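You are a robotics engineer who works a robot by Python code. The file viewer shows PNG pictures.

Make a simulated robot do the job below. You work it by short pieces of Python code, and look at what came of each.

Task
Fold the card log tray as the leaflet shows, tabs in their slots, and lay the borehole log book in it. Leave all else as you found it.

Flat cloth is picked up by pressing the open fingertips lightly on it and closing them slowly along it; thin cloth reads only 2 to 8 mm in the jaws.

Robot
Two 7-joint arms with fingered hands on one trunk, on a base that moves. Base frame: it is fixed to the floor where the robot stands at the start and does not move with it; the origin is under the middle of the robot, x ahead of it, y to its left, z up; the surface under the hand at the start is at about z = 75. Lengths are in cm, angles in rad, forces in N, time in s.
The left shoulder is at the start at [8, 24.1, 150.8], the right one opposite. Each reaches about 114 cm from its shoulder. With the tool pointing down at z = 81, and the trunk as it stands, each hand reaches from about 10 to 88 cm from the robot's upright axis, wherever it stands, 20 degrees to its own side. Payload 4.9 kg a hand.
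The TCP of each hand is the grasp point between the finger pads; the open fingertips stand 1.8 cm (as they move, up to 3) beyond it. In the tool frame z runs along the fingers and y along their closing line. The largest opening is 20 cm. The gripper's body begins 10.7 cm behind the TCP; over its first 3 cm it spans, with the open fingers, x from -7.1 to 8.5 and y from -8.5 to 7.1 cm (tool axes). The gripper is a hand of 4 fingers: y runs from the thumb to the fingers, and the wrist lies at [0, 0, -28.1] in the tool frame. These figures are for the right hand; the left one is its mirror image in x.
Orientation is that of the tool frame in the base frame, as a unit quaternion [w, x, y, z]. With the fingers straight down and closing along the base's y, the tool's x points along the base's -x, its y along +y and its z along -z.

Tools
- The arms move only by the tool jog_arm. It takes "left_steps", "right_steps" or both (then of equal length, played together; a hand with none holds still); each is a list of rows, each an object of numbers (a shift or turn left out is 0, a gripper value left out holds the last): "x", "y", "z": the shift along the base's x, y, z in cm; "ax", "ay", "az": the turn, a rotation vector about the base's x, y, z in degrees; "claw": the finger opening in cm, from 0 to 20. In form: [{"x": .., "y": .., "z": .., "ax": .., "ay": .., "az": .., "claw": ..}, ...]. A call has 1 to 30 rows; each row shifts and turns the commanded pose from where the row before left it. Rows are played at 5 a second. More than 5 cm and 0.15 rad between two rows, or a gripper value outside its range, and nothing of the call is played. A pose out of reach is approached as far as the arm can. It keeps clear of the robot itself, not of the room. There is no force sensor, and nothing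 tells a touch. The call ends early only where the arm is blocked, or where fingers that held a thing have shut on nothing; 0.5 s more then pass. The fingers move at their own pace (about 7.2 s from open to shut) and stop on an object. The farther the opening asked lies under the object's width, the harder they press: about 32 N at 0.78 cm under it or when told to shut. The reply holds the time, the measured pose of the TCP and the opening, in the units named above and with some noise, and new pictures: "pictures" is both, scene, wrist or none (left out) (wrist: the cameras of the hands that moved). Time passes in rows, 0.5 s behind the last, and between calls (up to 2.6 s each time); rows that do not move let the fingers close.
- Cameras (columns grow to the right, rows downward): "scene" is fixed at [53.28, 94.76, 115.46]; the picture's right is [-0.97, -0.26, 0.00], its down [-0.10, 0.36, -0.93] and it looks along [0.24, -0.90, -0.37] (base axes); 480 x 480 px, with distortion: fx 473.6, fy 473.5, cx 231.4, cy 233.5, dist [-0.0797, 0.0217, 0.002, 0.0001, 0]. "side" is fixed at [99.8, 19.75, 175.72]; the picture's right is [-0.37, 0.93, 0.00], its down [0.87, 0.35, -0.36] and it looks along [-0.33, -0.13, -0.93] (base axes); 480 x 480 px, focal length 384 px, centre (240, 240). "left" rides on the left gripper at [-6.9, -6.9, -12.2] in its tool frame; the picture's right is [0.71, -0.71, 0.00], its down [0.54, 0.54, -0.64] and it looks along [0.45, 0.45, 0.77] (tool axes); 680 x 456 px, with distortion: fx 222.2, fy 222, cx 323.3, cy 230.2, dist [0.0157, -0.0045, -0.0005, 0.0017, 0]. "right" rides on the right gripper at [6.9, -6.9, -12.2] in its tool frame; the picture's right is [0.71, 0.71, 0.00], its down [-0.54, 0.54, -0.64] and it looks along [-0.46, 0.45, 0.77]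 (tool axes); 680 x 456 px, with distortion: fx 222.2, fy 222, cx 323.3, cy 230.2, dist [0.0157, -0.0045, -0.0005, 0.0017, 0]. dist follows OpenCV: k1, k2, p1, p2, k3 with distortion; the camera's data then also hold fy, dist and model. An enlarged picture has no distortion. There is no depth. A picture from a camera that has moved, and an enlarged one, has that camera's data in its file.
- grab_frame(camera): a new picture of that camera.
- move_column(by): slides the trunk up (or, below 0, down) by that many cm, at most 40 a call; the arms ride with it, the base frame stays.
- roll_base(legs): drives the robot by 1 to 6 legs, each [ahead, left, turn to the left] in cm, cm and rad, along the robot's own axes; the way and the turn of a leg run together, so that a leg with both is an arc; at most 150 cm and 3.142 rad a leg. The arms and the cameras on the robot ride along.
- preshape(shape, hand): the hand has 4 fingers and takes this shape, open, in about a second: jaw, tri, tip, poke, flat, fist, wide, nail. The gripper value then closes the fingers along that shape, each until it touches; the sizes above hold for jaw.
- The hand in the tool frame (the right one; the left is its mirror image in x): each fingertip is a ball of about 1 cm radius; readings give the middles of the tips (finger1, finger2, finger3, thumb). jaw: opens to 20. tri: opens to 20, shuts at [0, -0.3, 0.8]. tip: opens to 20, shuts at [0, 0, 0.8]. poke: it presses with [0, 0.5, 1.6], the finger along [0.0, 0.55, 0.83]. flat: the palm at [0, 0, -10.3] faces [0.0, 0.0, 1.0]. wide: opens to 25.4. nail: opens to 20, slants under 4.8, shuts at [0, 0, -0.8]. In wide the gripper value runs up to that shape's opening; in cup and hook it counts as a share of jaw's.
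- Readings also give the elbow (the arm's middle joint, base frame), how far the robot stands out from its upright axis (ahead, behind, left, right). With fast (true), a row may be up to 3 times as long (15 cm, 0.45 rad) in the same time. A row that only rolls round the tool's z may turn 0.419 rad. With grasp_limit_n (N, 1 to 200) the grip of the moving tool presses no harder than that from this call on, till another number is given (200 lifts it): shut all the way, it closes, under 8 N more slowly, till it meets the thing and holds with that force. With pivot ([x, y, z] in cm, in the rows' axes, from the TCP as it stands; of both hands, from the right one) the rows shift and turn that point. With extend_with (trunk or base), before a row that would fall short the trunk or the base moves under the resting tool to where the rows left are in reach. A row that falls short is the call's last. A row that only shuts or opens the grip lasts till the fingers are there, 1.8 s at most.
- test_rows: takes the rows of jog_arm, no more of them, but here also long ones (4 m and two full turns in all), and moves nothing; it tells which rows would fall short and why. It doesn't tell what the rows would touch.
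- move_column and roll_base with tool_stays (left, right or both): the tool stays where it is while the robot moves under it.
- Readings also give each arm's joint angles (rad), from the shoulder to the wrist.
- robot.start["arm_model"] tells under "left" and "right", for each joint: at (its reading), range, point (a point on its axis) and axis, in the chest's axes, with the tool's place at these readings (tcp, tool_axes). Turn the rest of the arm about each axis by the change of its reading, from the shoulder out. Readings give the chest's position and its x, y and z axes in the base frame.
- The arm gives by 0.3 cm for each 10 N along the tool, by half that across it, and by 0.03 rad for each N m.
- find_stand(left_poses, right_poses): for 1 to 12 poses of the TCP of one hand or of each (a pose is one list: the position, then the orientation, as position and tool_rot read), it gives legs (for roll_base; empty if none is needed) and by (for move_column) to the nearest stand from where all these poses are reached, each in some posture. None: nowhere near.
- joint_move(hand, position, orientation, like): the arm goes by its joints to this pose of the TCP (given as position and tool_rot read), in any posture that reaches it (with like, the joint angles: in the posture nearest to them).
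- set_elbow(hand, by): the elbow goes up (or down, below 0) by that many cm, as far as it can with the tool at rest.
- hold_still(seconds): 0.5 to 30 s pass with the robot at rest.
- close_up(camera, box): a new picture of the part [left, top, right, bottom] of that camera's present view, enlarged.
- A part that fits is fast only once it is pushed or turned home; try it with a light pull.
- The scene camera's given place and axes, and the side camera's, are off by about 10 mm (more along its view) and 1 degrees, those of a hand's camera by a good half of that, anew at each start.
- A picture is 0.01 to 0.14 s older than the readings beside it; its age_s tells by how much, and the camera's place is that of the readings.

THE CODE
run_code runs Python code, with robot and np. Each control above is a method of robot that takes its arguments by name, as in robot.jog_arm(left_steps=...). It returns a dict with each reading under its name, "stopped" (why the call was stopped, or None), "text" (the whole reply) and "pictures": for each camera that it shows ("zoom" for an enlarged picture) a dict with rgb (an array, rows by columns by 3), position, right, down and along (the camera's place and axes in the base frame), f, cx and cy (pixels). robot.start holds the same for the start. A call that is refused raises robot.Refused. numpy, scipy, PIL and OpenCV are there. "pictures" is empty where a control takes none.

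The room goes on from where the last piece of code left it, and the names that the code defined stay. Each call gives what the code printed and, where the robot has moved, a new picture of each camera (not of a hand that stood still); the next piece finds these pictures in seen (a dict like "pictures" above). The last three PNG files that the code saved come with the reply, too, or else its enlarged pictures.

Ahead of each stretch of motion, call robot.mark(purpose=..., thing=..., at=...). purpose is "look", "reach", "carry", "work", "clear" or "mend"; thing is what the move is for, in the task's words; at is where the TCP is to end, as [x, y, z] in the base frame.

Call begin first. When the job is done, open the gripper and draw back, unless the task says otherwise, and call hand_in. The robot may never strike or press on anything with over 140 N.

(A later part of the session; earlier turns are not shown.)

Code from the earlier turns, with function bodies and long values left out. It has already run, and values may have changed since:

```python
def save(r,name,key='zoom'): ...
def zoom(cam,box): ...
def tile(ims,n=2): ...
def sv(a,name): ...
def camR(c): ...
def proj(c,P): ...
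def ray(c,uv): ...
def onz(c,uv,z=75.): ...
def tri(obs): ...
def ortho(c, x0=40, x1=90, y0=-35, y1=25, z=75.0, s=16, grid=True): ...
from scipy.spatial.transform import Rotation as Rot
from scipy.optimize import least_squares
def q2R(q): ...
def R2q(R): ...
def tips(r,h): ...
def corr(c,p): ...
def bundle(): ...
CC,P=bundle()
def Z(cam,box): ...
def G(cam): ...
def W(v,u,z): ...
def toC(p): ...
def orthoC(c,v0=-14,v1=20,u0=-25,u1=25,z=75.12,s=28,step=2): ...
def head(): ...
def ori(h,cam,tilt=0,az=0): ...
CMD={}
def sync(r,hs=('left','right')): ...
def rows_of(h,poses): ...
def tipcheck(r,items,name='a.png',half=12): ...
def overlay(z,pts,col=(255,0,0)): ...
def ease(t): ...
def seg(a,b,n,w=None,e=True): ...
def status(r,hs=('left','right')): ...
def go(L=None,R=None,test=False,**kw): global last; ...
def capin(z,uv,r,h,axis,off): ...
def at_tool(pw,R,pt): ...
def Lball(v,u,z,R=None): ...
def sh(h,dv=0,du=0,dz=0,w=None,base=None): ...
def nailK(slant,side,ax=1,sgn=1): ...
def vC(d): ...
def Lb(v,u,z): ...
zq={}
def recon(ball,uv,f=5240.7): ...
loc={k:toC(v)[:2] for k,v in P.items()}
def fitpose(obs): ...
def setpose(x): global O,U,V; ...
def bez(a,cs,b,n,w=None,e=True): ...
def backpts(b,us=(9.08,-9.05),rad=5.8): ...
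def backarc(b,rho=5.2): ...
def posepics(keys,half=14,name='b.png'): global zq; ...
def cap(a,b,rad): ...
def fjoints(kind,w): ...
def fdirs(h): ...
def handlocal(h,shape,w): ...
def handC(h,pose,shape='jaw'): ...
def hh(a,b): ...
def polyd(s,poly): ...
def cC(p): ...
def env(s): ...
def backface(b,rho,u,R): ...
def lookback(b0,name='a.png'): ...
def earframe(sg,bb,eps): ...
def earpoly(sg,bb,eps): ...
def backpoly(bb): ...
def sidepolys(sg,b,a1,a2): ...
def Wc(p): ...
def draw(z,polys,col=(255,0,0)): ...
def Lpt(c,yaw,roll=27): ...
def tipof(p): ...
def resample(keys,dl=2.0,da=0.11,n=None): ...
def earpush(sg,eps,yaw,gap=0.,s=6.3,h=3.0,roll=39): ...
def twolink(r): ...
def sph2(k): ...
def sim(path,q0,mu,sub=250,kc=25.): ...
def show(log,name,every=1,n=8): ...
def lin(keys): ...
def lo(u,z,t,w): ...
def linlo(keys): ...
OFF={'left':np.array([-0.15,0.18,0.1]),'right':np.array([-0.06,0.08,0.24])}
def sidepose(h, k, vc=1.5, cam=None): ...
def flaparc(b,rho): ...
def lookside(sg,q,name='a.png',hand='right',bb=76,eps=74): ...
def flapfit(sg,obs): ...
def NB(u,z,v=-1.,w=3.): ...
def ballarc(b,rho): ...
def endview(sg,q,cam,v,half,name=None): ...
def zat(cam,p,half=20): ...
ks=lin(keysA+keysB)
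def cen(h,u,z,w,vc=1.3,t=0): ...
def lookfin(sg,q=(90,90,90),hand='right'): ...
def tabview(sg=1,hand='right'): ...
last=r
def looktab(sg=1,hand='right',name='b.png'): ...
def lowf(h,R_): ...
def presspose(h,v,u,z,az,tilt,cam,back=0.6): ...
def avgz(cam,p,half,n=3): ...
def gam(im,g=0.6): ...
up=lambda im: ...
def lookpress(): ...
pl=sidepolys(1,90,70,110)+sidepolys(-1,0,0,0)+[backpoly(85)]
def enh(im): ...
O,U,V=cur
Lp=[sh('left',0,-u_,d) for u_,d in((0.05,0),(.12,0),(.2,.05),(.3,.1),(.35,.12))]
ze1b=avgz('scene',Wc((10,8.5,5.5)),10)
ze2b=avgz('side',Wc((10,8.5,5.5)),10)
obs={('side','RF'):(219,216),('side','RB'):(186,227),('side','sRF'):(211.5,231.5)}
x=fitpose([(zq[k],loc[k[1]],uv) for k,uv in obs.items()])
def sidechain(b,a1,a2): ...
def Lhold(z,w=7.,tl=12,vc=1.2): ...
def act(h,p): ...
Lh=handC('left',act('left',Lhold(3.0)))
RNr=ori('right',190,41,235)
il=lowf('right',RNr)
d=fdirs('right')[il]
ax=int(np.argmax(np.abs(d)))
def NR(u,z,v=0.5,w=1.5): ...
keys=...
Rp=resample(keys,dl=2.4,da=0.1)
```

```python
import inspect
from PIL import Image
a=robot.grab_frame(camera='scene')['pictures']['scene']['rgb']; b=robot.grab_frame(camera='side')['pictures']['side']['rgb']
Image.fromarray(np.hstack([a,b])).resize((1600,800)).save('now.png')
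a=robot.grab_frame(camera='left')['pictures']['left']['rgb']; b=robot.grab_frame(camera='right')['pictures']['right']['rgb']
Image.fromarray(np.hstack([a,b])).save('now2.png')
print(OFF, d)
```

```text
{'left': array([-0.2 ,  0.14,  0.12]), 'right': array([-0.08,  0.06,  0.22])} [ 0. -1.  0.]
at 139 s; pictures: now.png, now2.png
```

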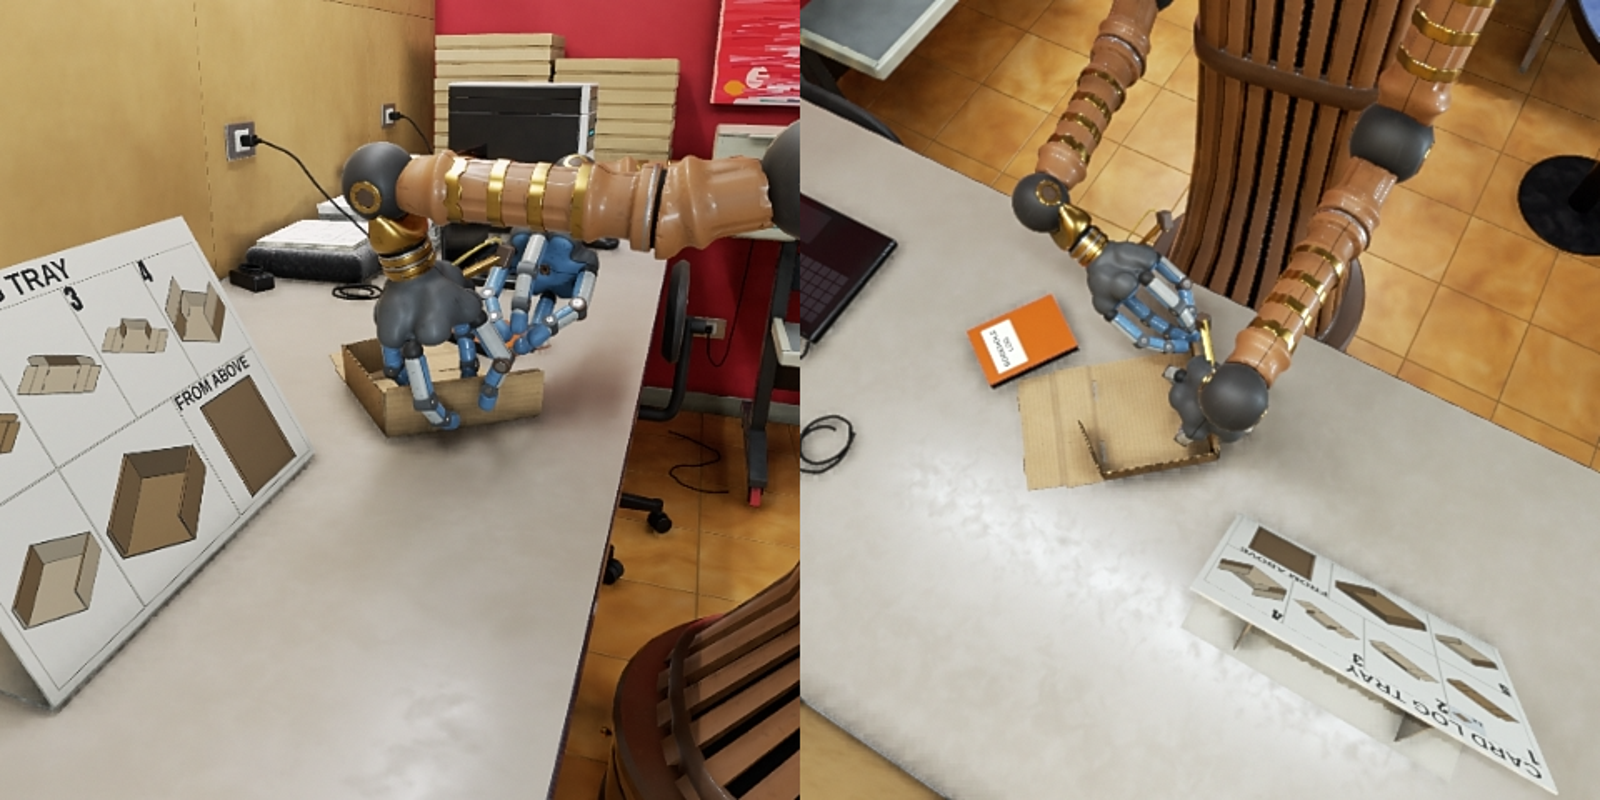

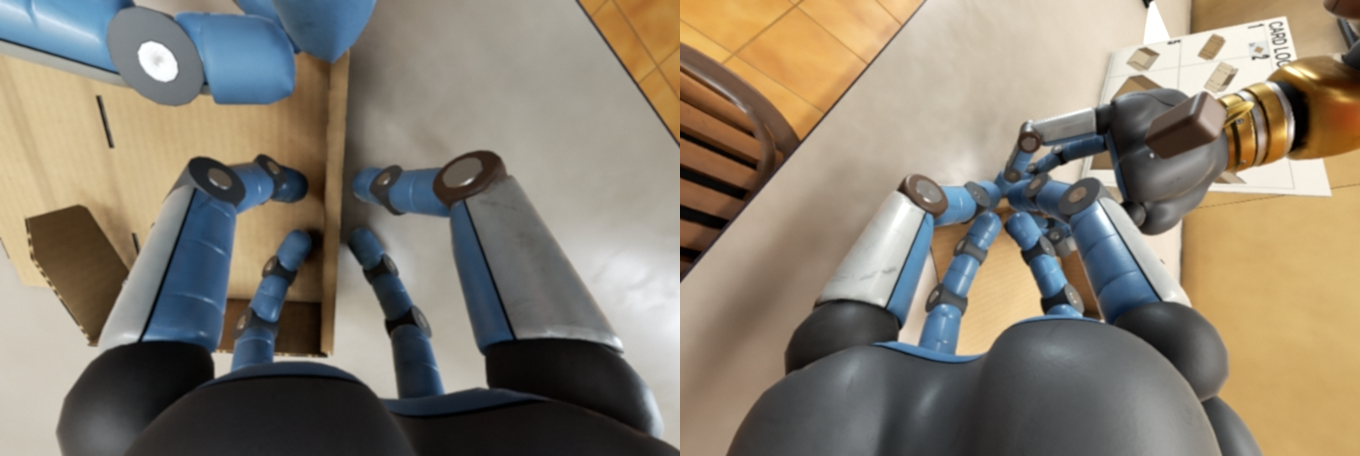

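```python
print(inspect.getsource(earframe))
polys=[earpoly(-1,85,76),backpoly(85)]
sv(tile([draw(zat('left',Wc((5,-10,3)),90),polys),draw(zat('side',Wc((5,-10,3)),30),polys),draw(zat('scene',Wc((5,-10,3)),40),polys)],3),'a.png')
def pq(p):
    q=Rot.from_matrix(p[1]).as_quat(); return [float(x) for x in list(p[0])+[q[3],q[0],q[1],q[2]]]
rp=[pq(NR(23.1,1))]+[pq(sidepose('right',ks[i],-0.5)) for i in (0,5,7,10,12,16,20,24)]
lp=[pq(Lhold(2.4))]
print(robot.find_stand(left_poses=lp,right_poses=rp)['text'][:600])
for j in robot.start['arm_model']['right']['joints'] if 'joints' in robot.start['arm_model']['right'] else [robot.start['arm_model']['right']]: print(j)
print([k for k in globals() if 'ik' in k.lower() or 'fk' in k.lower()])
print(last['right_joint angles'],last['left_joint angles'])
```

```text
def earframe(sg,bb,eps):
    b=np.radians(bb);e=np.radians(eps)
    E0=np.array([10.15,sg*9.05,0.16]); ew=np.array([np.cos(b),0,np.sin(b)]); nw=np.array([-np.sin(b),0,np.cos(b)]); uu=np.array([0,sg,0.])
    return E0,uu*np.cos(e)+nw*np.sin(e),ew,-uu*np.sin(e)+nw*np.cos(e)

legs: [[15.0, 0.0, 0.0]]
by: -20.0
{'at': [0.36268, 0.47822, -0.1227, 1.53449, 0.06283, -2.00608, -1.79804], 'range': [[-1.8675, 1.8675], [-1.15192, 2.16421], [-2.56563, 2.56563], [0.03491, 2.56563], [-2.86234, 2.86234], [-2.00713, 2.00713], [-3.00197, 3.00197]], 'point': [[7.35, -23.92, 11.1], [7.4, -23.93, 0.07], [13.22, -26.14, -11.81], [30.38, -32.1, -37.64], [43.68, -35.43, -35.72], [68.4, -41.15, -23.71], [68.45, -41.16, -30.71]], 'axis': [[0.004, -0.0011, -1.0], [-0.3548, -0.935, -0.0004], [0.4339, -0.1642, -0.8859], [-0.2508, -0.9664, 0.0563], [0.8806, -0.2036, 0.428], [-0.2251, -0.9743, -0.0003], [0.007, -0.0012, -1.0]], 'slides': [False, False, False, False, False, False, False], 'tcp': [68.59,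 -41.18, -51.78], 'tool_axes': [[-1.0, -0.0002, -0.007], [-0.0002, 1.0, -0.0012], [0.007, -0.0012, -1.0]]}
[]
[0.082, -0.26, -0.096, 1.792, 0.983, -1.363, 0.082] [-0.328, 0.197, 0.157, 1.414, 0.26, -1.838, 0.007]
at 139 s; pictures: scene, side
```

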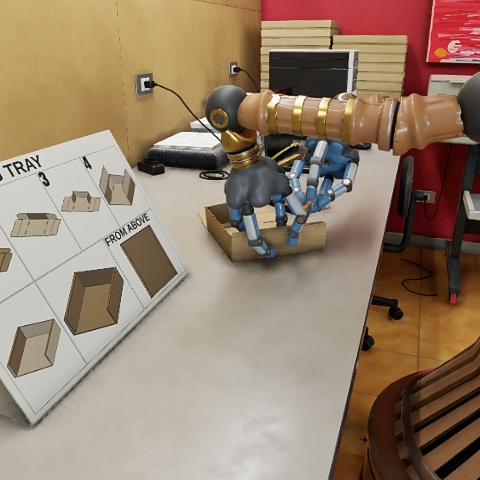

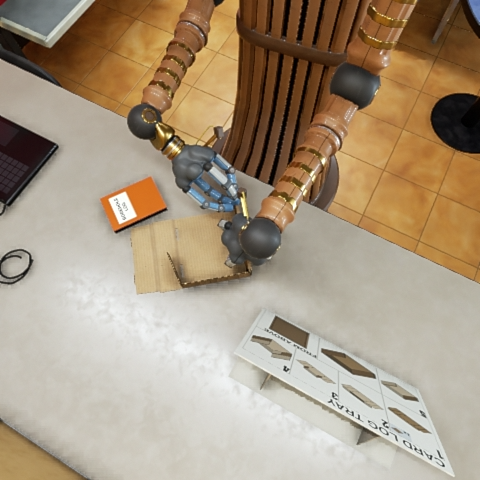

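View a.png

```text
The path a.png is not an absolute path, it should start with `/`. Maybe you meant /a.png?
```

```python
print({k:v for k,v in last.items() if k not in('pictures','text')})
AM=robot.start['arm_model']
def fk(h,q,full=False):
    m=AM[h]; Rr=np.eye(3); t=np.zeros(3); pts=[]
    for i in range(7):
        a=np.array(m['axis'][i]);p=np.array(m['point'][i]); pts.append(Rr@p+t)
        Ri=Rot.from_rotvec(a/np.linalg.norm(a)*(q[i]-m['at'][i])).as_matrix()
        t=t+Rr@(p-Ri@p); Rr=Rr@Ri
    o=(Rr@np.array(m['tcp'])+t,Rr@np.array(m['tool_axes']).T)
    return (o,pts) if full else o
for h in('left','right'):
    print(fk(h,last[h+'_joint angles'])[0],last[h+'_position'], AM[h]['range'])
sv(tile([draw(zat('left',Wc((5,-10,3)),90),polys),draw(zat('side',Wc((5,-10,3)),30),polys),draw(zat('scene',Wc((5,-10,3)),40),polys)],3),'a.png')
```

```text
{'stopped': None, 'time_s': 139.0, 'left_position': [66.25, 7.05, 78.77], 'left_tool_rot': [0.005, 0.763, 0.62, -0.183], 'left_width': 4.89, 'left_shape': 'jaw', 'left_fingertips': [[-3.38, 0.04, 0.88], [-0.02, 3.36, 0.77], [3.42, -0.09, 0.8], [-0.01, -3.46, 0.82]], 'left_joint angles': [-0.328, 0.197, 0.157, 1.414, 0.26, -1.838, 0.007], 'left_elbow': [33.03, 20.61, 107.79], 'right_position': [59.42, 0.8, 85.93], 'right_tool_rot': [-0.305, 0.678, 0.553, 0.376], 'right_width': 1.54, 'right_shape': 'jaw', 'right_fingertips': [[1.68, -0.03, 0.84], [-0.05, 1.79, 0.92], [-1.79, 0.03, 0.84], [0.04, -1.72, 0.81]], 'right_joint angles': [0.082, -0.26, -0.096, 1.792, 0.983, -1.363, 0.082], 'right_elbow': [13.31, -23.03, 106.72], "left joints allow a turn about the tool's z of": [2.967, -3.142], 'trunk travel left (down, up)': [-52.6, 31.4], 'robot x, y, heading': [12.18, -0.15, 0.002], 'stands out': [66.8, 30.0, 34.0, 32.6], 'chest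 position': [13.03, -0.05, 150.82], 'chest axes': [[1.0, 0.0034, -0.0025], [-0.0034, 1.0, 0.0002], [0.0025, -0.0002, 1.0]]}
[ 53.08   6.89 -71.61] [66.25, 7.05, 78.77] [[-1.8675, 1.8675], [-1.15192, 2.16421], [-2.56563, 2.56563], [0.03491, 2.56563], [-2.86234, 2.86234], [-2.00713, 2.00713], [-3.00197, 3.00197]]
[ 46.27   0.88 -64.64] [59.42, 0.8, 85.93] [[-1.8675, 1.8675], [-1.15192, 2.16421], [-2.56563, 2.56563], [0.03491, 2.56563], [-2.86234, 2.86234], [-2.00713, 2.00713], [-3.00197, 3.00197]]
at 139 s; pictures: none, as the robot has not moved
```

```python
import os; print(os.getcwd())
def ik(h,pose,st,q0):
    # st=(x,y,heading,chest z)
    Rz=Rot.from_euler('z',st[2]).as_matrix(); c=np.array([st[0],st[1],st[3]-0.25])+Rz@[0.9,0,0]
    p=Rz.T@(pose[0]-c); R_=Rz.T@pose[1]; rg=np.array(AM[h]['range']); q0=np.clip(q0,rg[:,0]+.01,rg[:,1]-.01)
    def res(q):
        a,B=fk(h,q); return np.r_[a-p,30*Rot.from_matrix(B@R_.T).as_rotvec(),0.05*(q-q0)]
    s=least_squares(res,q0,bounds=(rg[:,0],rg[:,1]),max_nfev=40); return s.x,np.linalg.norm(s.fun[:6])
path=[NR(23.1,1)]+[sidepose('right',ks[i],-0.5) for i in (0,5,7,10,12,16,20,24)]
import time; t0=time.time()
for st in [(12.2,-.15,0,150.8),(12.2,-.15,0,138),(12.2,-.15,0,125),(12.2,-.15,0,115),(12.2,-20,0,140),(12.2,-20,0.4,140),(12.2,0,0.4,140),(12.2,0,0.4,150.8),(12.2,0,0.6,140)]:
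    q=np.array(last['right_joint angles']); out=[]
    for p in path:
        q,e=ik('right',p,st,q); out.append((round(e,1),round(q[3],2),round(q[5],2)))
    ql,e=ik('left',Lhold(2.4),st,np.array(last['left_joint angles']))
    print(st,[tuple(map(float,o)) for o in out],'L',round(e,1),ql.round(2))
print(time.time()-t0)
sv(tile([draw(zat('left',Wc((5,-10,3)),90),polys),draw(zat('side',Wc((5,-10,3)),30),polys),draw(zat('scene',Wc((5,-10,3)),40),polys)],3),'ear.png')
```

```text
/workdir/runs/start0
(12.2, -0.15, 0, 150.8) [(0.0, 0.85, -1.44), (0.0, 0.58, -1.55), (1.7, 0.19, -1.55), (4.0, 0.19, -1.64), (4.5, 0.19, -1.69), (3.4, 0.19, -1.7), (0.0, 0.49, -1.76), (0.0, 1.22, -1.74), (0.0, 1.43, -1.65)] L 0.0 [-0.38  0.21  0.09  1.38  0.11 -1.76  0.07]
(12.2, -0.15, 0, 138) [(0.0, 1.27, -1.7), (0.0, 1.07, -1.87), (0.0, 0.85, -1.92), (0.0, 0.58, -1.93), (0.0, 0.53, -1.97), (0.0, 0.71, -1.99), (0.0, 1.07, -2.01), (0.0, 1.51, -1.97), (0.0, 1.69, -1.93)] L 0.0 [ 0.31  0.3  -0.76  1.66  0.39 -2.01  0.33]
(12.2, -0.15, 0, 125) [(0.0, 1.51, -1.9), (0.0, 1.31, -2.01), (0.0, 1.16, -2.01), (0.0, 1.03, -2.01), (0.0, 1.03, -2.01), (0.0, 1.12, -2.0), (0.0, 1.35, -1.99), (0.0, 1.69, -1.99), (0.0, 1.85, -2.01)] L 0.0 [ 0.61  0.71 -1.29  1.85  0.97 -2.01  0.8 ]
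(12.2, -0.15, 0, 115) [(0.0, 1.63, -2.01), (0.0, 1.41, -2.01), (0.0, 1.29, -2.01), (0.0, 1.2, -2.01), (0.0, 1.21, -2.0), (0.0, 1.29, -1.98), (0.0, 1.47, -1.96), (0.0, 1.76, -1.97), (0.0, 1.92, -2.01)] L 0.0 [ 0.58  0.93 -1.29  1.93  1.25 -2.01  0.99]
(12.2, -20, 0, 140) [(0.0, 1.27, -1.46), (0.0, 1.01, -1.7), (0.0, 0.81, -1.72), (0.0, 0.56, -1.72), (0.0, 0.45, -1.73), (0.0, 0.6, -1.74), (0.0, 0.95, -1.75), (0.0, 1.3, -1.75), (0.0, 1.36, -1.79)] L 0.0 [ 0.94  0.3  -1.08  1.69  0.4  -2.01  0.  ]
(12.2, -20, 0.4, 140) [(0.0, 1.56, -1.64), (0.0, 1.39, -1.93), (0.0, 1.25, -1.97), (0.0, 1.11, -1.99), (0.0, 1.07, -1.98), (0.0, 1.13, -1.97), (0.0, 1.35, -1.96), (0.0, 1.64, -1.92), (0.0, 1.69, -1.92)] L 0.0 [-0.35  0.4  -0.02  1.37  0.09 -1.97 -0.24]
(12.2, 0, 0.4, 140) [(0.0, 1.46, -1.9), (0.0, 1.34, -2.01), (0.0, 1.16, -2.01), (0.0, 0.98, -2.01), (0.0, 0.95, -2.01), (0.0, 1.05, -2.01), (0.0, 1.34, -2.01), (0.0, 1.74, -2.0), (0.0, 1.92, -1.96)] L 0.0 [-0.64  0.46 -0.06  1.28  0.17 -1.9   0.1 ]
(12.2, 0, 0.4, 150.8) [(0.0, 1.15, -1.68), (0.0, 1.05, -1.81), (0.0, 0.77, -1.89), (0.0, 0.29, -1.81), (0.5, 0.19, -1.82), (0.5, 0.03, -1.75), (4.9, 0.03, -1.73), (13.3, 0.03, -1.51), (18.0, 0.03, -1.31)] L 0.0 [-0.65  0.48 -0.05  0.99  0.15 -1.63  0.06]
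(12.2, 0, 0.6, 140) [(0.0, 1.51, -1.95), (0.0, 1.42, -2.01), (0.0, 1.24, -2.01), (0.0, 1.08, -2.01), (0.0, 1.05, -2.01), (0.0, 1.15, -2.01), (0.0, 1.42, -2.01), (0.0, 1.83, -1.98), (0.0, 2.02, -1.82)] L 0.0 [-0.79  0.59 -0.1   1.08  0.19 -1.83  0.07]
2.290435552597046
at 139 s; pictures: none, as the robot has not moved
```

View /workdir/runs/start0/ear.png

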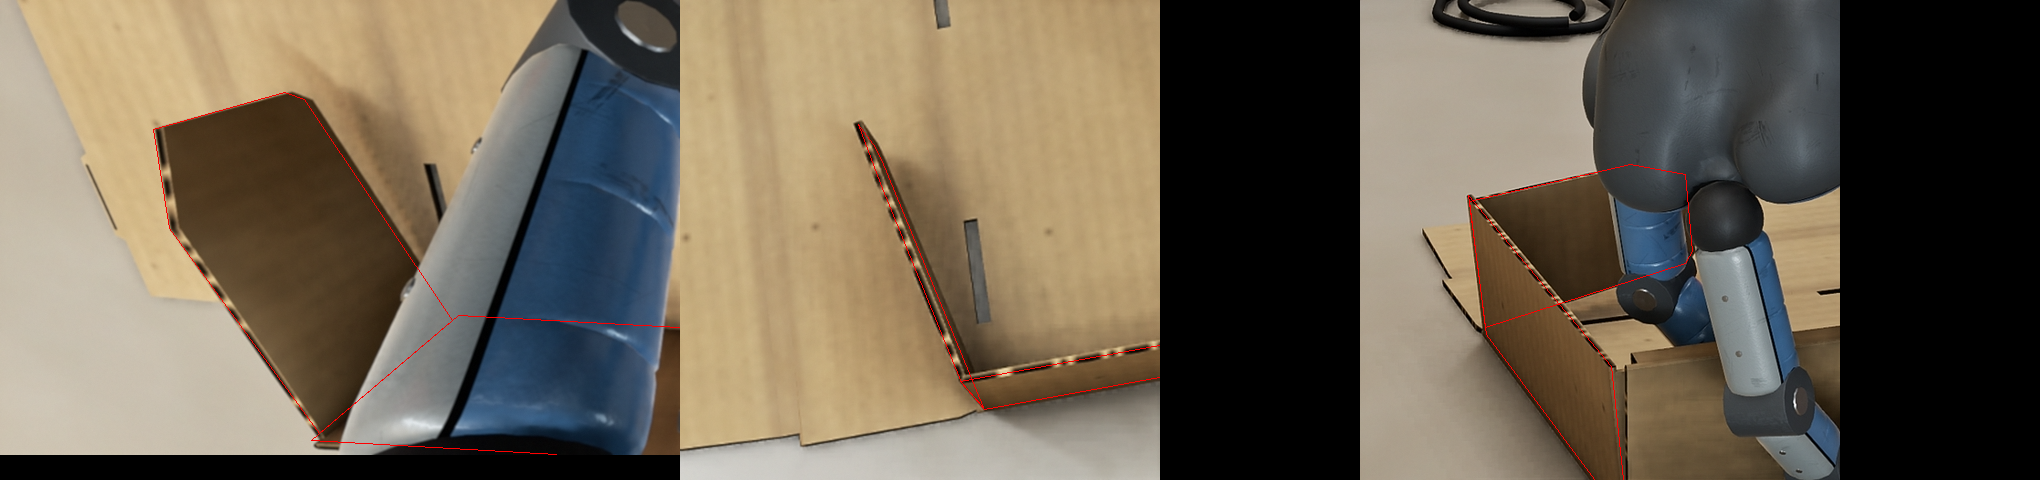

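```python
def sideR(k,vc=-1.,lean=0.):
    # right hand side pose, wrist swung toward the card's front by lean (about the axis joining the two tip pairs)
    p,R_,w=sidepose('right',k,vc); zt=R_[:,2]; ax=np.cross(zt,V); ax/=np.linalg.norm(ax)
    return (p,Rot.from_rotvec(ax*np.radians(lean)).as_matrix()@R_,w)
print(vC(sideR(ks[23],-1,10)[1][:,2]))
for zc in (144,142,140,138):
  for lean in (0,6,12):
    st=(12.2,-.15,0,zc); q=np.array(last['right_joint angles']); out=[]
    for p in [NR(23.1,1)]+[sideR(ks[i],-0.5,lean) for i in (0,5,7,10,12,16,20,24)]:
        q,e=ik('right',p,st,q); out.append((round(e,1),round(q[3],2),round(q[5],2)))
    print(zc,lean,[tuple(map(float,o)) for o in out[3:]])
  print('  L',[ik('left',Lhold(2.4,tl=tl),st,np.array(last['left_joint angles']))[0][5].round(2) for tl in (0,6,12)])
for lean in (0,6,12):
  for vc in (1,0,-1):
    print(lean,vc,'book',min(env(handC('right',act('right',sideR(k,vc,lean))))['book'] for k in ks),'table',min(env(handC('right',act('right',sideR(k,vc,lean))))['table'] for k in ks),[min(hh(handC('right',act('right',sideR(k,vc,lean))),handC('left',act('left',Lhold(3.0,tl=tl,vc=vl)))) for k in ks) for tl,vl in((0,2.5),(6,2),(12,1.2))])
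```

```text
[ 0.17  0.05 -0.98]
144 0 [(1.1, 0.19, -1.75), (1.5, 0.19, -1.8), (0.4, 0.19, -1.81), (0.0, 0.87, -1.94), (0.0, 1.39, -1.89), (0.0, 1.58, -1.81)]
144 6 [(0.0, 0.34, -1.76), (0.2, 0.19, -1.77), (0.7, 0.03, -1.72), (4.8, 0.03, -1.7), (12.5, 0.03, -1.5), (16.9, 0.03, -1.32)]
144 12 [(0.0, 0.62, -1.78), (0.0, 0.56, -1.81), (0.0, 0.73, -1.83), (0.0, 1.1, -1.85), (0.0, 1.55, -1.76), (0.0, 1.73, -1.63)]
  L [np.float64(-1.8), np.float64(-1.86), np.float64(-1.92)]
142 0 [(0.3, 0.19, -1.78), (0.7, 0.19, -1.83), (0.3, 0.03, -1.79), (4.3, 0.03, -1.77), (11.6, 0.03, -1.58), (15.6, 0.03, -1.43)]
142 6 [(0.0, 0.55, -1.84), (0.0, 0.48, -1.87), (0.0, 0.67, -1.91), (0.0, 1.06, -1.94), (0.0, 1.52, -1.87), (0.0, 1.7, -1.77)]
142 12 [(0.0, 0.73, -1.83), (0.0, 0.69, -1.86), (0.0, 0.83, -1.87), (0.0, 1.16, -1.88), (0.0, 1.59, -1.8), (0.0, 1.76, -1.68)]
  L [np.float64(-1.85), np.float64(-1.91), np.float64(-1.97)]
140 0 [(0.0, 0.43, -1.88), (0.0, 0.32, -1.9), (0.0, 0.59, -1.96), (0.0, 1.01, -2.01), (0.0, 1.47, -1.96), (0.0, 1.65, -1.9)]
140 6 [(0.0, 0.67, -1.89), (0.0, 0.63, -1.93), (0.0, 0.77, -1.95), (0.0, 1.12, -1.97), (0.0, 1.56, -1.91), (0.0, 1.73, -1.82)]
140 12 [(0.0, 0.82, -1.87), (0.0, 0.79, -1.9), (0.0, 0.91, -1.91), (0.0, 1.22, -1.91), (0.0, 1.63, -1.84), (0.0, 1.8, -1.73)]
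  L [np.float64(-1.89), np.float64(-1.96), np.float64(-2.01)]
138 0 [(0.0, 0.58, -1.93), (0.0, 0.53, -1.97), (0.0, 0.71, -1.99), (0.0, 1.07, -2.01), (0.0, 1.51, -1.97), (0.0, 1.69, -1.93)]
138 6 [(0.0, 0.76, -1.94), (0.0, 0.73, -1.97), (0.0, 0.86, -1.98), (0.0, 1.17, -2.0), (0.0, 1.59, -1.94), (0.0, 1.77, -1.86)]
138 12 [(0.0, 0.9, -1.91), (0.0, 0.88, -1.93), (0.0, 0.98, -1.94), (0.0, 1.27, -1.94), (0.0, 1.67, -1.87), (0.0, 1.84, -1.77)]
  L [np.float64(-1.94), np.float64(-2.0), np.float64(-2.01)]
0 1 book 3.1 table 0.13 [(-0.52, 4, 4), (-0.63, 4, 4), (-0.76, 4, 4)]
0 0 book 2.1 table 0.13 [(-0.38, 4, 4), (-0.44, 4, 4), (-0.45, 4, 4)]
0 -1 book 1.2 table 0.13 [(-0.16, 4, 4), (-0.24, 4, 4), (-0.37, 4, 4)]
6 1 book 2.7 table 0.0 [(-0.34, 4, 4), (-0.34, 4, 4), (-0.42, 4, 4)]
6 0 book 1.7 table 0.0 [(-0.05, 4, 4), (-0.18, 4, 4), (-0.27, 4, 4)]
6 -1 book 0.8 table 0.0 [(0.08, 4, 4), (0.07, 4, 4), (0.09, 4, 4)]
12 1 book 2.3 table -0.11 [(0.01, 4, 4), (-0.12, 4, 4), (-0.17, 4, 4)]
12 0 book 1.3 table -0.11 [(0.15, 4, 4), (0.2, 4, 4), (0.25, 4, 4)]
12 -1 book 0.3 table -0.11 [(0.49, 4, 4), (0.68, 4, 4), (0.82, 4, 4)]
at 139 s; pictures: none, as the robot has not moved
```

```python
from scipy.optimize import brentq
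def earR(eps,s=7.6,z=4.0,R_=None):
    R_=RNr if R_ is None else R_
    E0,dd,ew,n=earframe(-1,85,eps); c=E0+dd*s; c[2]=z; nn=np.r_[n[:2],0]; nn/=np.linalg.norm(nn)
    f=lambda o:polyd(handC('right',(Wc(c-nn*o),R_,1.5)),earpoly(-1,85,eps)).min()
    o=brentq(f,1.0,7); a=handC('right',(Wc(c-nn*o),R_,1.5)); i=polyd(a,earpoly(-1,85,eps)).argmin()
    return (Wc(c-nn*o-OFF['right']),R_,1.5),o,((a[i,:3]-E0)@dd,(a[i,:3]-E0)@ew,a[i,3],a[i,4])
LH=lambda z:Lhold(z,7.,0,2.3)
for e in (64,76,90,105,120,135,148,158):
    p,o,c=earR(e); a=handC('right',act('right',p))
    print(e,cC(p[0]).round(1),round(o,2),np.round(c,2),'L',hh(a,handC('left',act('left',LH(2.)))),'back',polyd(a,backpoly(85)).min().round(1),env(a),'ear-L',polyd(handC('left',act('left',LH(2.2))),earpoly(-1,85,e)).min().round(1))
for z in (2.8,2.4,2.2,2.0):
    a=handC('left',act('left',LH(z))); print(z,[round(float((a[a[:,4]==i][:,2]-a[a[:,4]==i][:,3]).min()),2) for i in range(4)],[polyd(a,p).min().round(2) for p in sidepolys(1,90,90,90)],polyd(a,backpoly(85)).min().round(1),env(a))
print([cC(p[0]).round(1).tolist() for p in Rp])
```

```text
64 [  5.1 -15.9   3.8] 3.82 [10.23  4.    1.12  0.  ] L (13.72, 1, 4) back 5.7 {'leaf': 26.9, 'book': 5.0, 'table': 1.24} ear-L 9.7
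76 [  3.6 -13.9   3.8] 3.06 [9.86 3.34 1.   0.  ] L (11.58, 1, 4) back 5.5 {'leaf': 26.2, 'book': 5.0, 'table': 1.24} ear-L 9.7
90 [  2.7 -11.9   3.8] 2.79 [6.85 3.04 0.03 1.  ] L (9.52, 1, 4) back 5.6 {'leaf': 25.3, 'book': 5.0, 'table': 1.24} ear-L 9.4
105 [ 2.2 -9.9  3.8] 2.9 [7.56 3.   0.03 1.  ] L (7.61, 1, 4) back 5.5 {'leaf': 24.1, 'book': 5.0, 'table': 1.24} ear-L 8.2
120 [ 2.3 -7.7  3.8] 2.81 [8.26 3.01 0.03 1.  ] L (5.55, 1, 4) back 4.9 {'leaf': 22.5, 'book': 5.0, 'table': 1.24} ear-L 6.7
135 [ 2.9 -5.7  3.8] 2.78 [7.59 3.16 0.03 1.  ] L (3.77, 0, 0) back 3.9 {'leaf': 20.6, 'book': 5.0, 'table': 1.24} ear-L 4.6
148 [ 3.9 -4.1  3.8] 2.7 [8.19 3.25 0.03 1.  ] L (2.21, 0, 0) back 2.6 {'leaf': 18.7, 'book': 5.4, 'table': 1.24} ear-L 2.6
158 [ 5.  -3.   3.8] 2.56 [8.62 3.35 0.03 1.  ] L (1.4, 1, 1) back 1.5 {'leaf': 17.2, 'book': 5.9, 'table': 1.24} ear-L 1.4
2.8 [0.85, 0.85, 0.85, 0.85] [np.float64(0.01), np.float64(1.39), np.float64(0.64)] 1.8 {'leaf': 12.1, 'book': 15.6, 'table': 0.85}
2.4 [0.45, 0.45, 0.45, 0.45] [np.float64(0.01), np.float64(1.55), np.float64(0.64)] 1.6 {'leaf': 12.0, 'book': 15.4, 'table': 0.45}
2.2 [0.25, 0.25, 0.25, 0.25] [np.float64(0.01), np.float64(1.63), np.float64(0.64)] 1.5 {'leaf': 11.9, 'book': 15.4, 'table': 0.25}
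2.0 [0.05, 0.05, 0.05, 0.05] [np.float64(0.01), np.float64(1.71), np.float64(0.64)] 1.5 {'leaf': 11.8, 'book': 15.3, 'table': 0.05}
[[-8.1, 6.4, 11.0], [-8.2, 5.2, 11.1], [-8.3, 3.9, 11.2], [-8.4, 2.4, 11.3], [-8.4, 0.8, 11.4], [-8.3, -1.0, 11.5], [-8.2, -2.8, 11.5], [-7.9, -4.7, 11.5], [-7.6, -6.7, 11.4], [-7.2, -8.8, 11.3], [-6.7, -11.0, 11.0], [-6.1, -13.1, 10.7], [-5.4, -15.0, 10.3], [-4.6, -16.7, 9.8], [-3.7, -18.2, 9.3], [-2.7, -19.3, 8.8], [-1.6, -20.4, 7.7], [-0.7, -21.3, 6.4], [0.3, -22.0, 5.1], [1.0, -22.5, 4.1]]
at 139 s; pictures: none, as the robot has not moved
```

```python
Rt=(Wc((3.0,-15.8,7.5)),RNr,1.5)
Rp=bez(CMD['right'],[Wc((-8.5,-3,11.5)),Wc((-1,-15,11))],Rt,19,e=False)
Lt=sh('left',du=0.35,base=LH(3.0))
Lp=[tuple(CMD['left'])]*8+seg(CMD['left'],Lt,9); Lp=[(p[0],p[1],5. if i<10 else 7.) for i,p in enumerate(Lp)]; Lp+= [Lp[-1]]*2
for l,r_ in zip(Lp,Rp):
    a=handC('left',act('left',l)); b=handC('right',act('right',r_))
    print(hh(a,b),min(polyd(a,p).min() for p in sidepolys(1,90,90,90)).round(2),min(polyd(b,p).min() for p in sidepolys(1,90,90,90)+[earpoly(-1,85,76)]).round(2),env(b)['book'])
print(Rot.from_matrix(RNr@CMD['right'][1].T).magnitude()/19)
go(Lp,Rp,test=True)
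```

```text
(2.0, 0, 1) 0.95 3.16 10.8
(1.87, 0, 1) 0.95 4.13 9.7
(1.9, 0, 1) 0.95 5.37 8.7
(2.48, 0, 1) 0.95 6.74 7.9
(3.21, 0, 0) 0.95 8.09 7.7
(4.04, 0, 0) 0.95 9.49 8.0
(5.07, 0, 0) 0.95 8.25 8.4
(6.21, 0, 0) 0.95 7.11 8.6
(7.35, 0, 0) 0.97 6.1 7.9
(8.4, 0, 0) 0.84 5.24 7.7
(8.86, 0, 0) 1.36 4.33 7.5
(9.79, 0, 0) 1.14 3.59 7.3
(10.67, 0, 0) 0.92 3.1 7.2
(11.5, 0, 0) 0.71 3.13 7.2
(12.23, 0, 0) 0.53 3.11 7.3
(12.86, 0, 0) 0.41 2.98 7.5
(13.45, 0, 0) 0.36 2.62 7.7
(13.54, 4, 1) 0.36 2.52 8.1
(13.36, 4, 1) 0.36 2.27 8.5
0.08909638344519527
every row is in reach
left
at 139 s; pictures: scene, side
```

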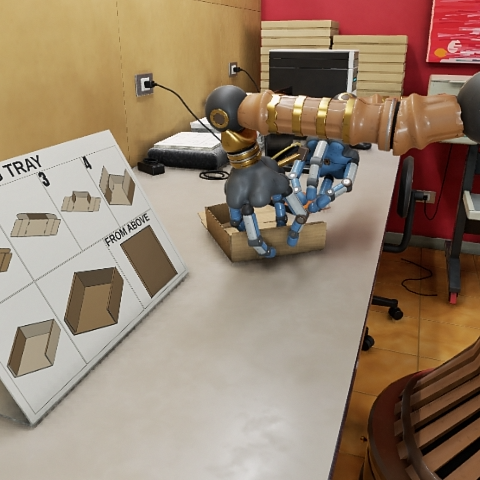

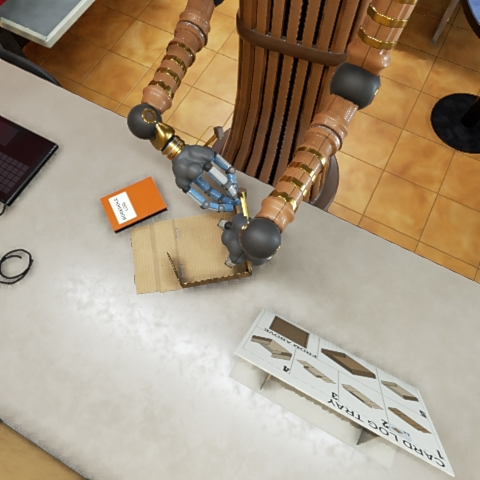

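```python
Lt=sh('left',du=0.5,base=LH(3.1))
Lp=[tuple(CMD['left'])]*7+seg(CMD['left'],Lt,12); Lp=[(p[0],p[1],5. if i<8 else 7.) for i,p in enumerate(Lp)]
robot.mark(purpose='reach',thing='right ear of the card log tray',at=[float(x) for x in Rt[0]])
r=go(Lp,Rp,grasp_limit_n=200)
if not r['stopped']:
    r=robot.move_column(by=-10,tool_stays='both'); last=r; print(r['stopped'],r['time_s'],r['chest position']); status(r)
```

```text
t 143.9 stopped: None
left card [ 2.37  8.09 77.93] err vuz [-0.13  0.42  0.1 ] rot err [-0.07  0.09  0.23] w 6.98
   tips tool [[-4.46, 0.02, 0.81], [0.02, 4.4, 0.82], [4.46, 0.0, 0.8], [-0.03, -4.54, 0.75]] 
   tips card [[-0.76, 4.91, 2.28], [5.5, 5.01, 2.25], [5.51, 11.26, 2.27], [-0.88, 11.27, 2.34]] 
   q [-0.407, 0.099, 0.059, 1.559, -0.005, -1.655, 0.117] elbow [28.3, 21.13, 106.83]
right card [  2.88 -15.73  82.49] err vuz [-0.12  0.07  0.14] rot err [ 0.01  0.01 -0.08] w 1.54
   tips tool [[1.68, -0.03, 0.84], [-0.05, 1.79, 0.92], [-1.79, 0.03, 0.84], [0.04, -1.72, 0.81]] 
   tips card [[1.81, -14.33, 6.99], [4.05, -14.16, 8.12], [4.68, -16.29, 7.03], [2.41, -16.34, 5.9]] 
   q [0.155, 0.325, -0.04, 1.203, 0.726, -1.571, -1.642] elbow [38.59, -26.39, 109.61]
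None 146.0 [13.13, -0.07, 140.8]
left card [ 2.32  8.   78.06] err vuz [-0.18  0.32  0.23] rot err [-0.07  0.09  0.14] w 6.98
   tips tool [[-4.46, 0.02, 0.81], [0.02, 4.4, 0.82], [4.46, 0.0, 0.8], [-0.03, -4.54, 0.75]] 
   tips card [[-0.82, 4.82, 2.41], [5.45, 4.91, 2.38], [5.46, 11.16, 2.4], [-0.92, 11.18, 2.47]] 
   q [-0.435, 0.122, 0.089, 1.773, -0.01, -1.89, 0.112] elbow [29.51, 20.58, 97.11]
right card [  2.87 -15.68  82.49] err vuz [-0.13  0.12  0.14] rot err [ 0.01  0.01 -0.08] w 1.54
   tips tool [[1.68, -0.03, 0.84], [-0.05, 1.79, 0.92], [-1.79, 0.03, 0.84], [0.04, -1.72, 0.81]] 
   tips card [[1.8, -14.28, 6.99], [4.04, -14.11, 8.12], [4.67, -16.24, 7.03], [2.4, -16.28, 5.9]] 
   q [0.161, 0.318, -0.045, 1.45, 0.742, -1.751, -1.48] elbow [38.67, -26.76, 99.79]
at 146 s; pictures: scene, right, left, side
```

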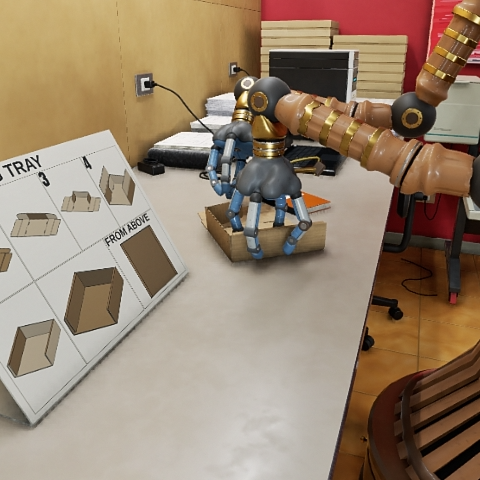

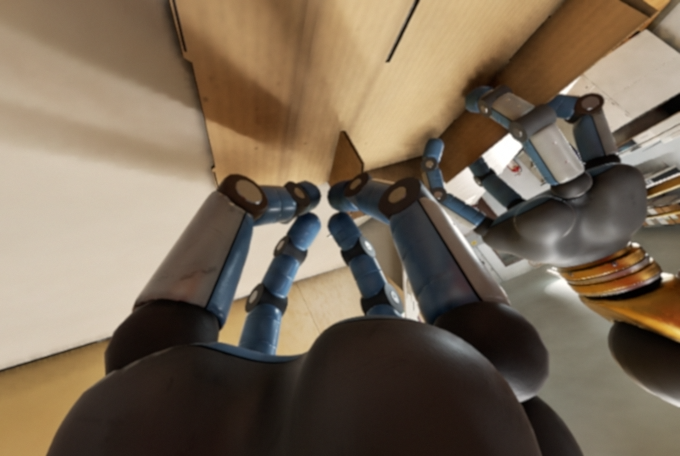

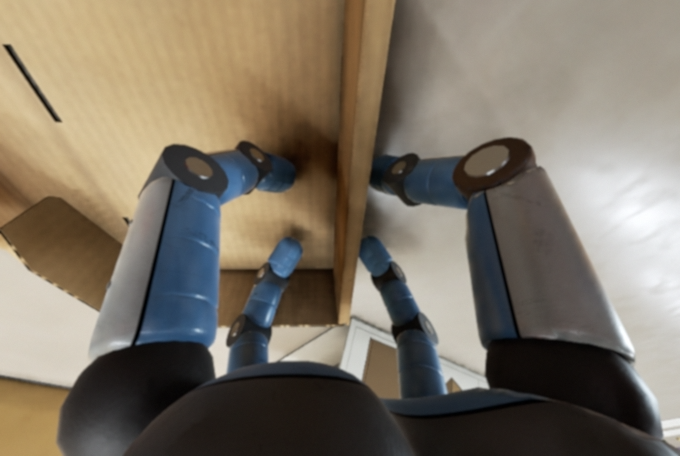

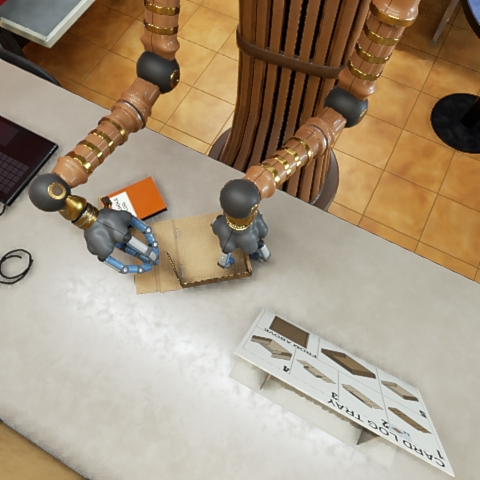

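```python
OFF['left']=np.array([-0.16,0.36,0.17]); OFF['right']=np.array([-0.12,0.1,0.14])
polys=sidepolys(1,90,90,90)+sidepolys(-1,0,0,0)+[earpoly(-1,85,76),backpoly(85)]
sv(tile([draw(G('left'),polys),draw(G('right'),polys),zat('right',Wc((-5.4,8.6,0.5)),45),zat('left',Wc((-5,8.6,0.5)),60)],2),'a.png')
```

```text
at 146 s; pictures: a.png
```

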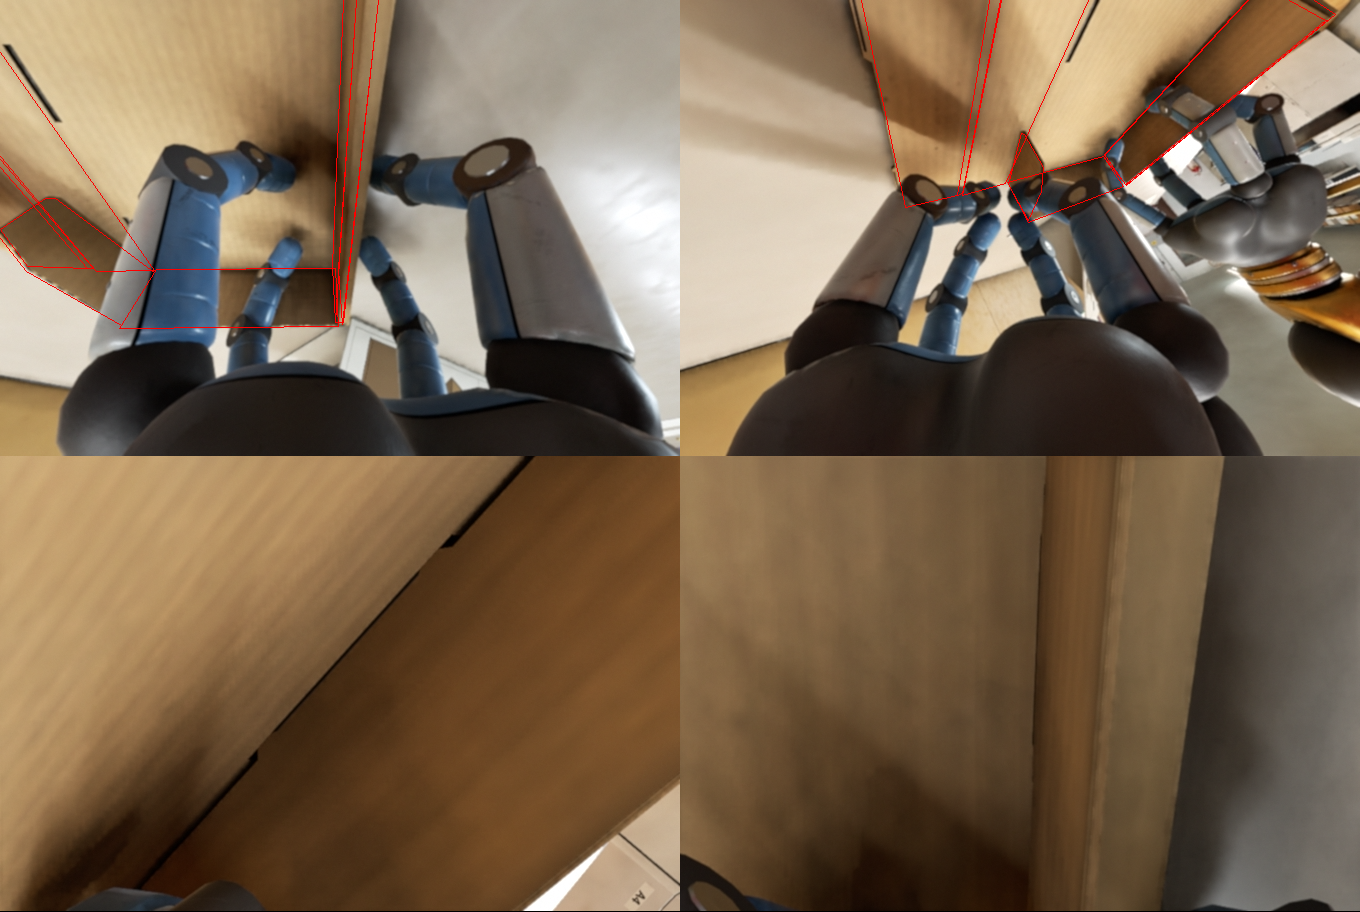

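```python
Lh=sh('left',du=0.12,base=LH(1.65))
Lp=seg(CMD['left'],sh('left',dz=0.7,base=Lh),3)+seg(sh('left',dz=0.7,base=Lh),Lh,2)
keys=[tuple(CMD['right']),(Wc((3.4,-15.6,4.7)),RNr,1.5)]+[earR(e)[0] for e in (76,90,105,120,135,148,157)]
Rp=resample(keys,1.5)
for l,r_ in zip(Lp+[Lp[-1]]*20,Rp):
    b=handC('right',act('right',r_)); print(cC(r_[0]).round(1),polyd(b,earpoly(-1,85,76)).min().round(2),hh(b,handC('left',act('left',l))))
robot.mark(purpose='work',thing='fold the right ear of the card log tray in',at=[float(x) for x in Rp[-1][0]])
r=go(Lp,Rp)
polys=sidepolys(1,90,90,90)+sidepolys(-1,0,0,0)+[earpoly(-1,85,157),backpoly(85)]
sv(tile([draw(G('left'),polys),draw(G('right'),polys),draw(zat('side',Wc((6,-3,3)),40),polys),draw(zat('scene',Wc((6,-3,3)),50),polys)],2),'a.png')
```

```text
[  3.1 -15.8   6.5] 1.91 (13.65, 1, 4)
[  3.3 -15.8   5.5] 1.8 (13.39, 1, 4)
[  3.4 -15.5   4.6] 1.54 (13.12, 1, 4)
[  3.7 -14.2   3.9] 0.25 (11.93, 1, 4)
[  3.2 -12.9   3.9] -1.1 (10.52, 1, 4)
[  2.5 -11.4   3.9] -0.33 (9.03, 1, 4)
[ 2.2 -9.9  3.9] -1.09 (7.5, 1, 4)
[ 2.2 -8.3  3.9] -1.11 (6.0, 1, 4)
[ 2.5 -6.8  3.9] -1.2 (4.65, 1, 4)
[ 3.1 -5.5  3.9] -0.57 (3.59, 1, 4)
[ 3.7 -4.5  3.9] -0.09 (2.69, 0, 0)
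[ 4.4 -3.7  3.9] 0.3 (1.99, 0, 0)
[ 4.9 -3.2  3.9] 0.41 (1.67, 1, 1)
t 149.8 stopped: None
left card [ 2.41  7.33 77.08] err vuz [-0.05  0.25  0.75] rot err [-0.84 -0.23  0.05] w 7.06
   tips tool [[-4.54, 0.04, 0.82], [0.04, 4.43, 0.76], [4.46, 0.0, 0.8], [-0.03, -4.54, 0.75]] 
   tips card [[-0.77, 4.07, 1.47], [5.57, 4.22, 1.5], [5.56, 10.47, 1.37], [-0.83, 10.5, 1.45]] 
   q [-0.435, 0.129, 0.087, 1.742, 0.002, -1.861, 0.113] elbow [29.77, 20.51, 97.35]
right card [ 5.06 -3.15 78.71] err vuz [0.11 0.01 0.  ] rot err [ 0.01  0.01 -0.08] w 1.57
   tips tool [[1.68, -0.03, 0.84], [0.07, 1.72, 0.8], [-1.79, 0.03, 0.84], [0.04, -1.72, 0.81]] 
   tips card [[3.99, -1.75, 3.21], [6.05, -1.62, 4.38], [6.85, -3.71, 3.25], [4.58, -3.75, 2.12]] 
   q [0.023, 0.199, -0.122, 1.525, 0.728, -1.578, -1.351] elbow [33.47, -23.88, 97.98]
at 150 s; pictures: scene, right, left, side, a.png
```

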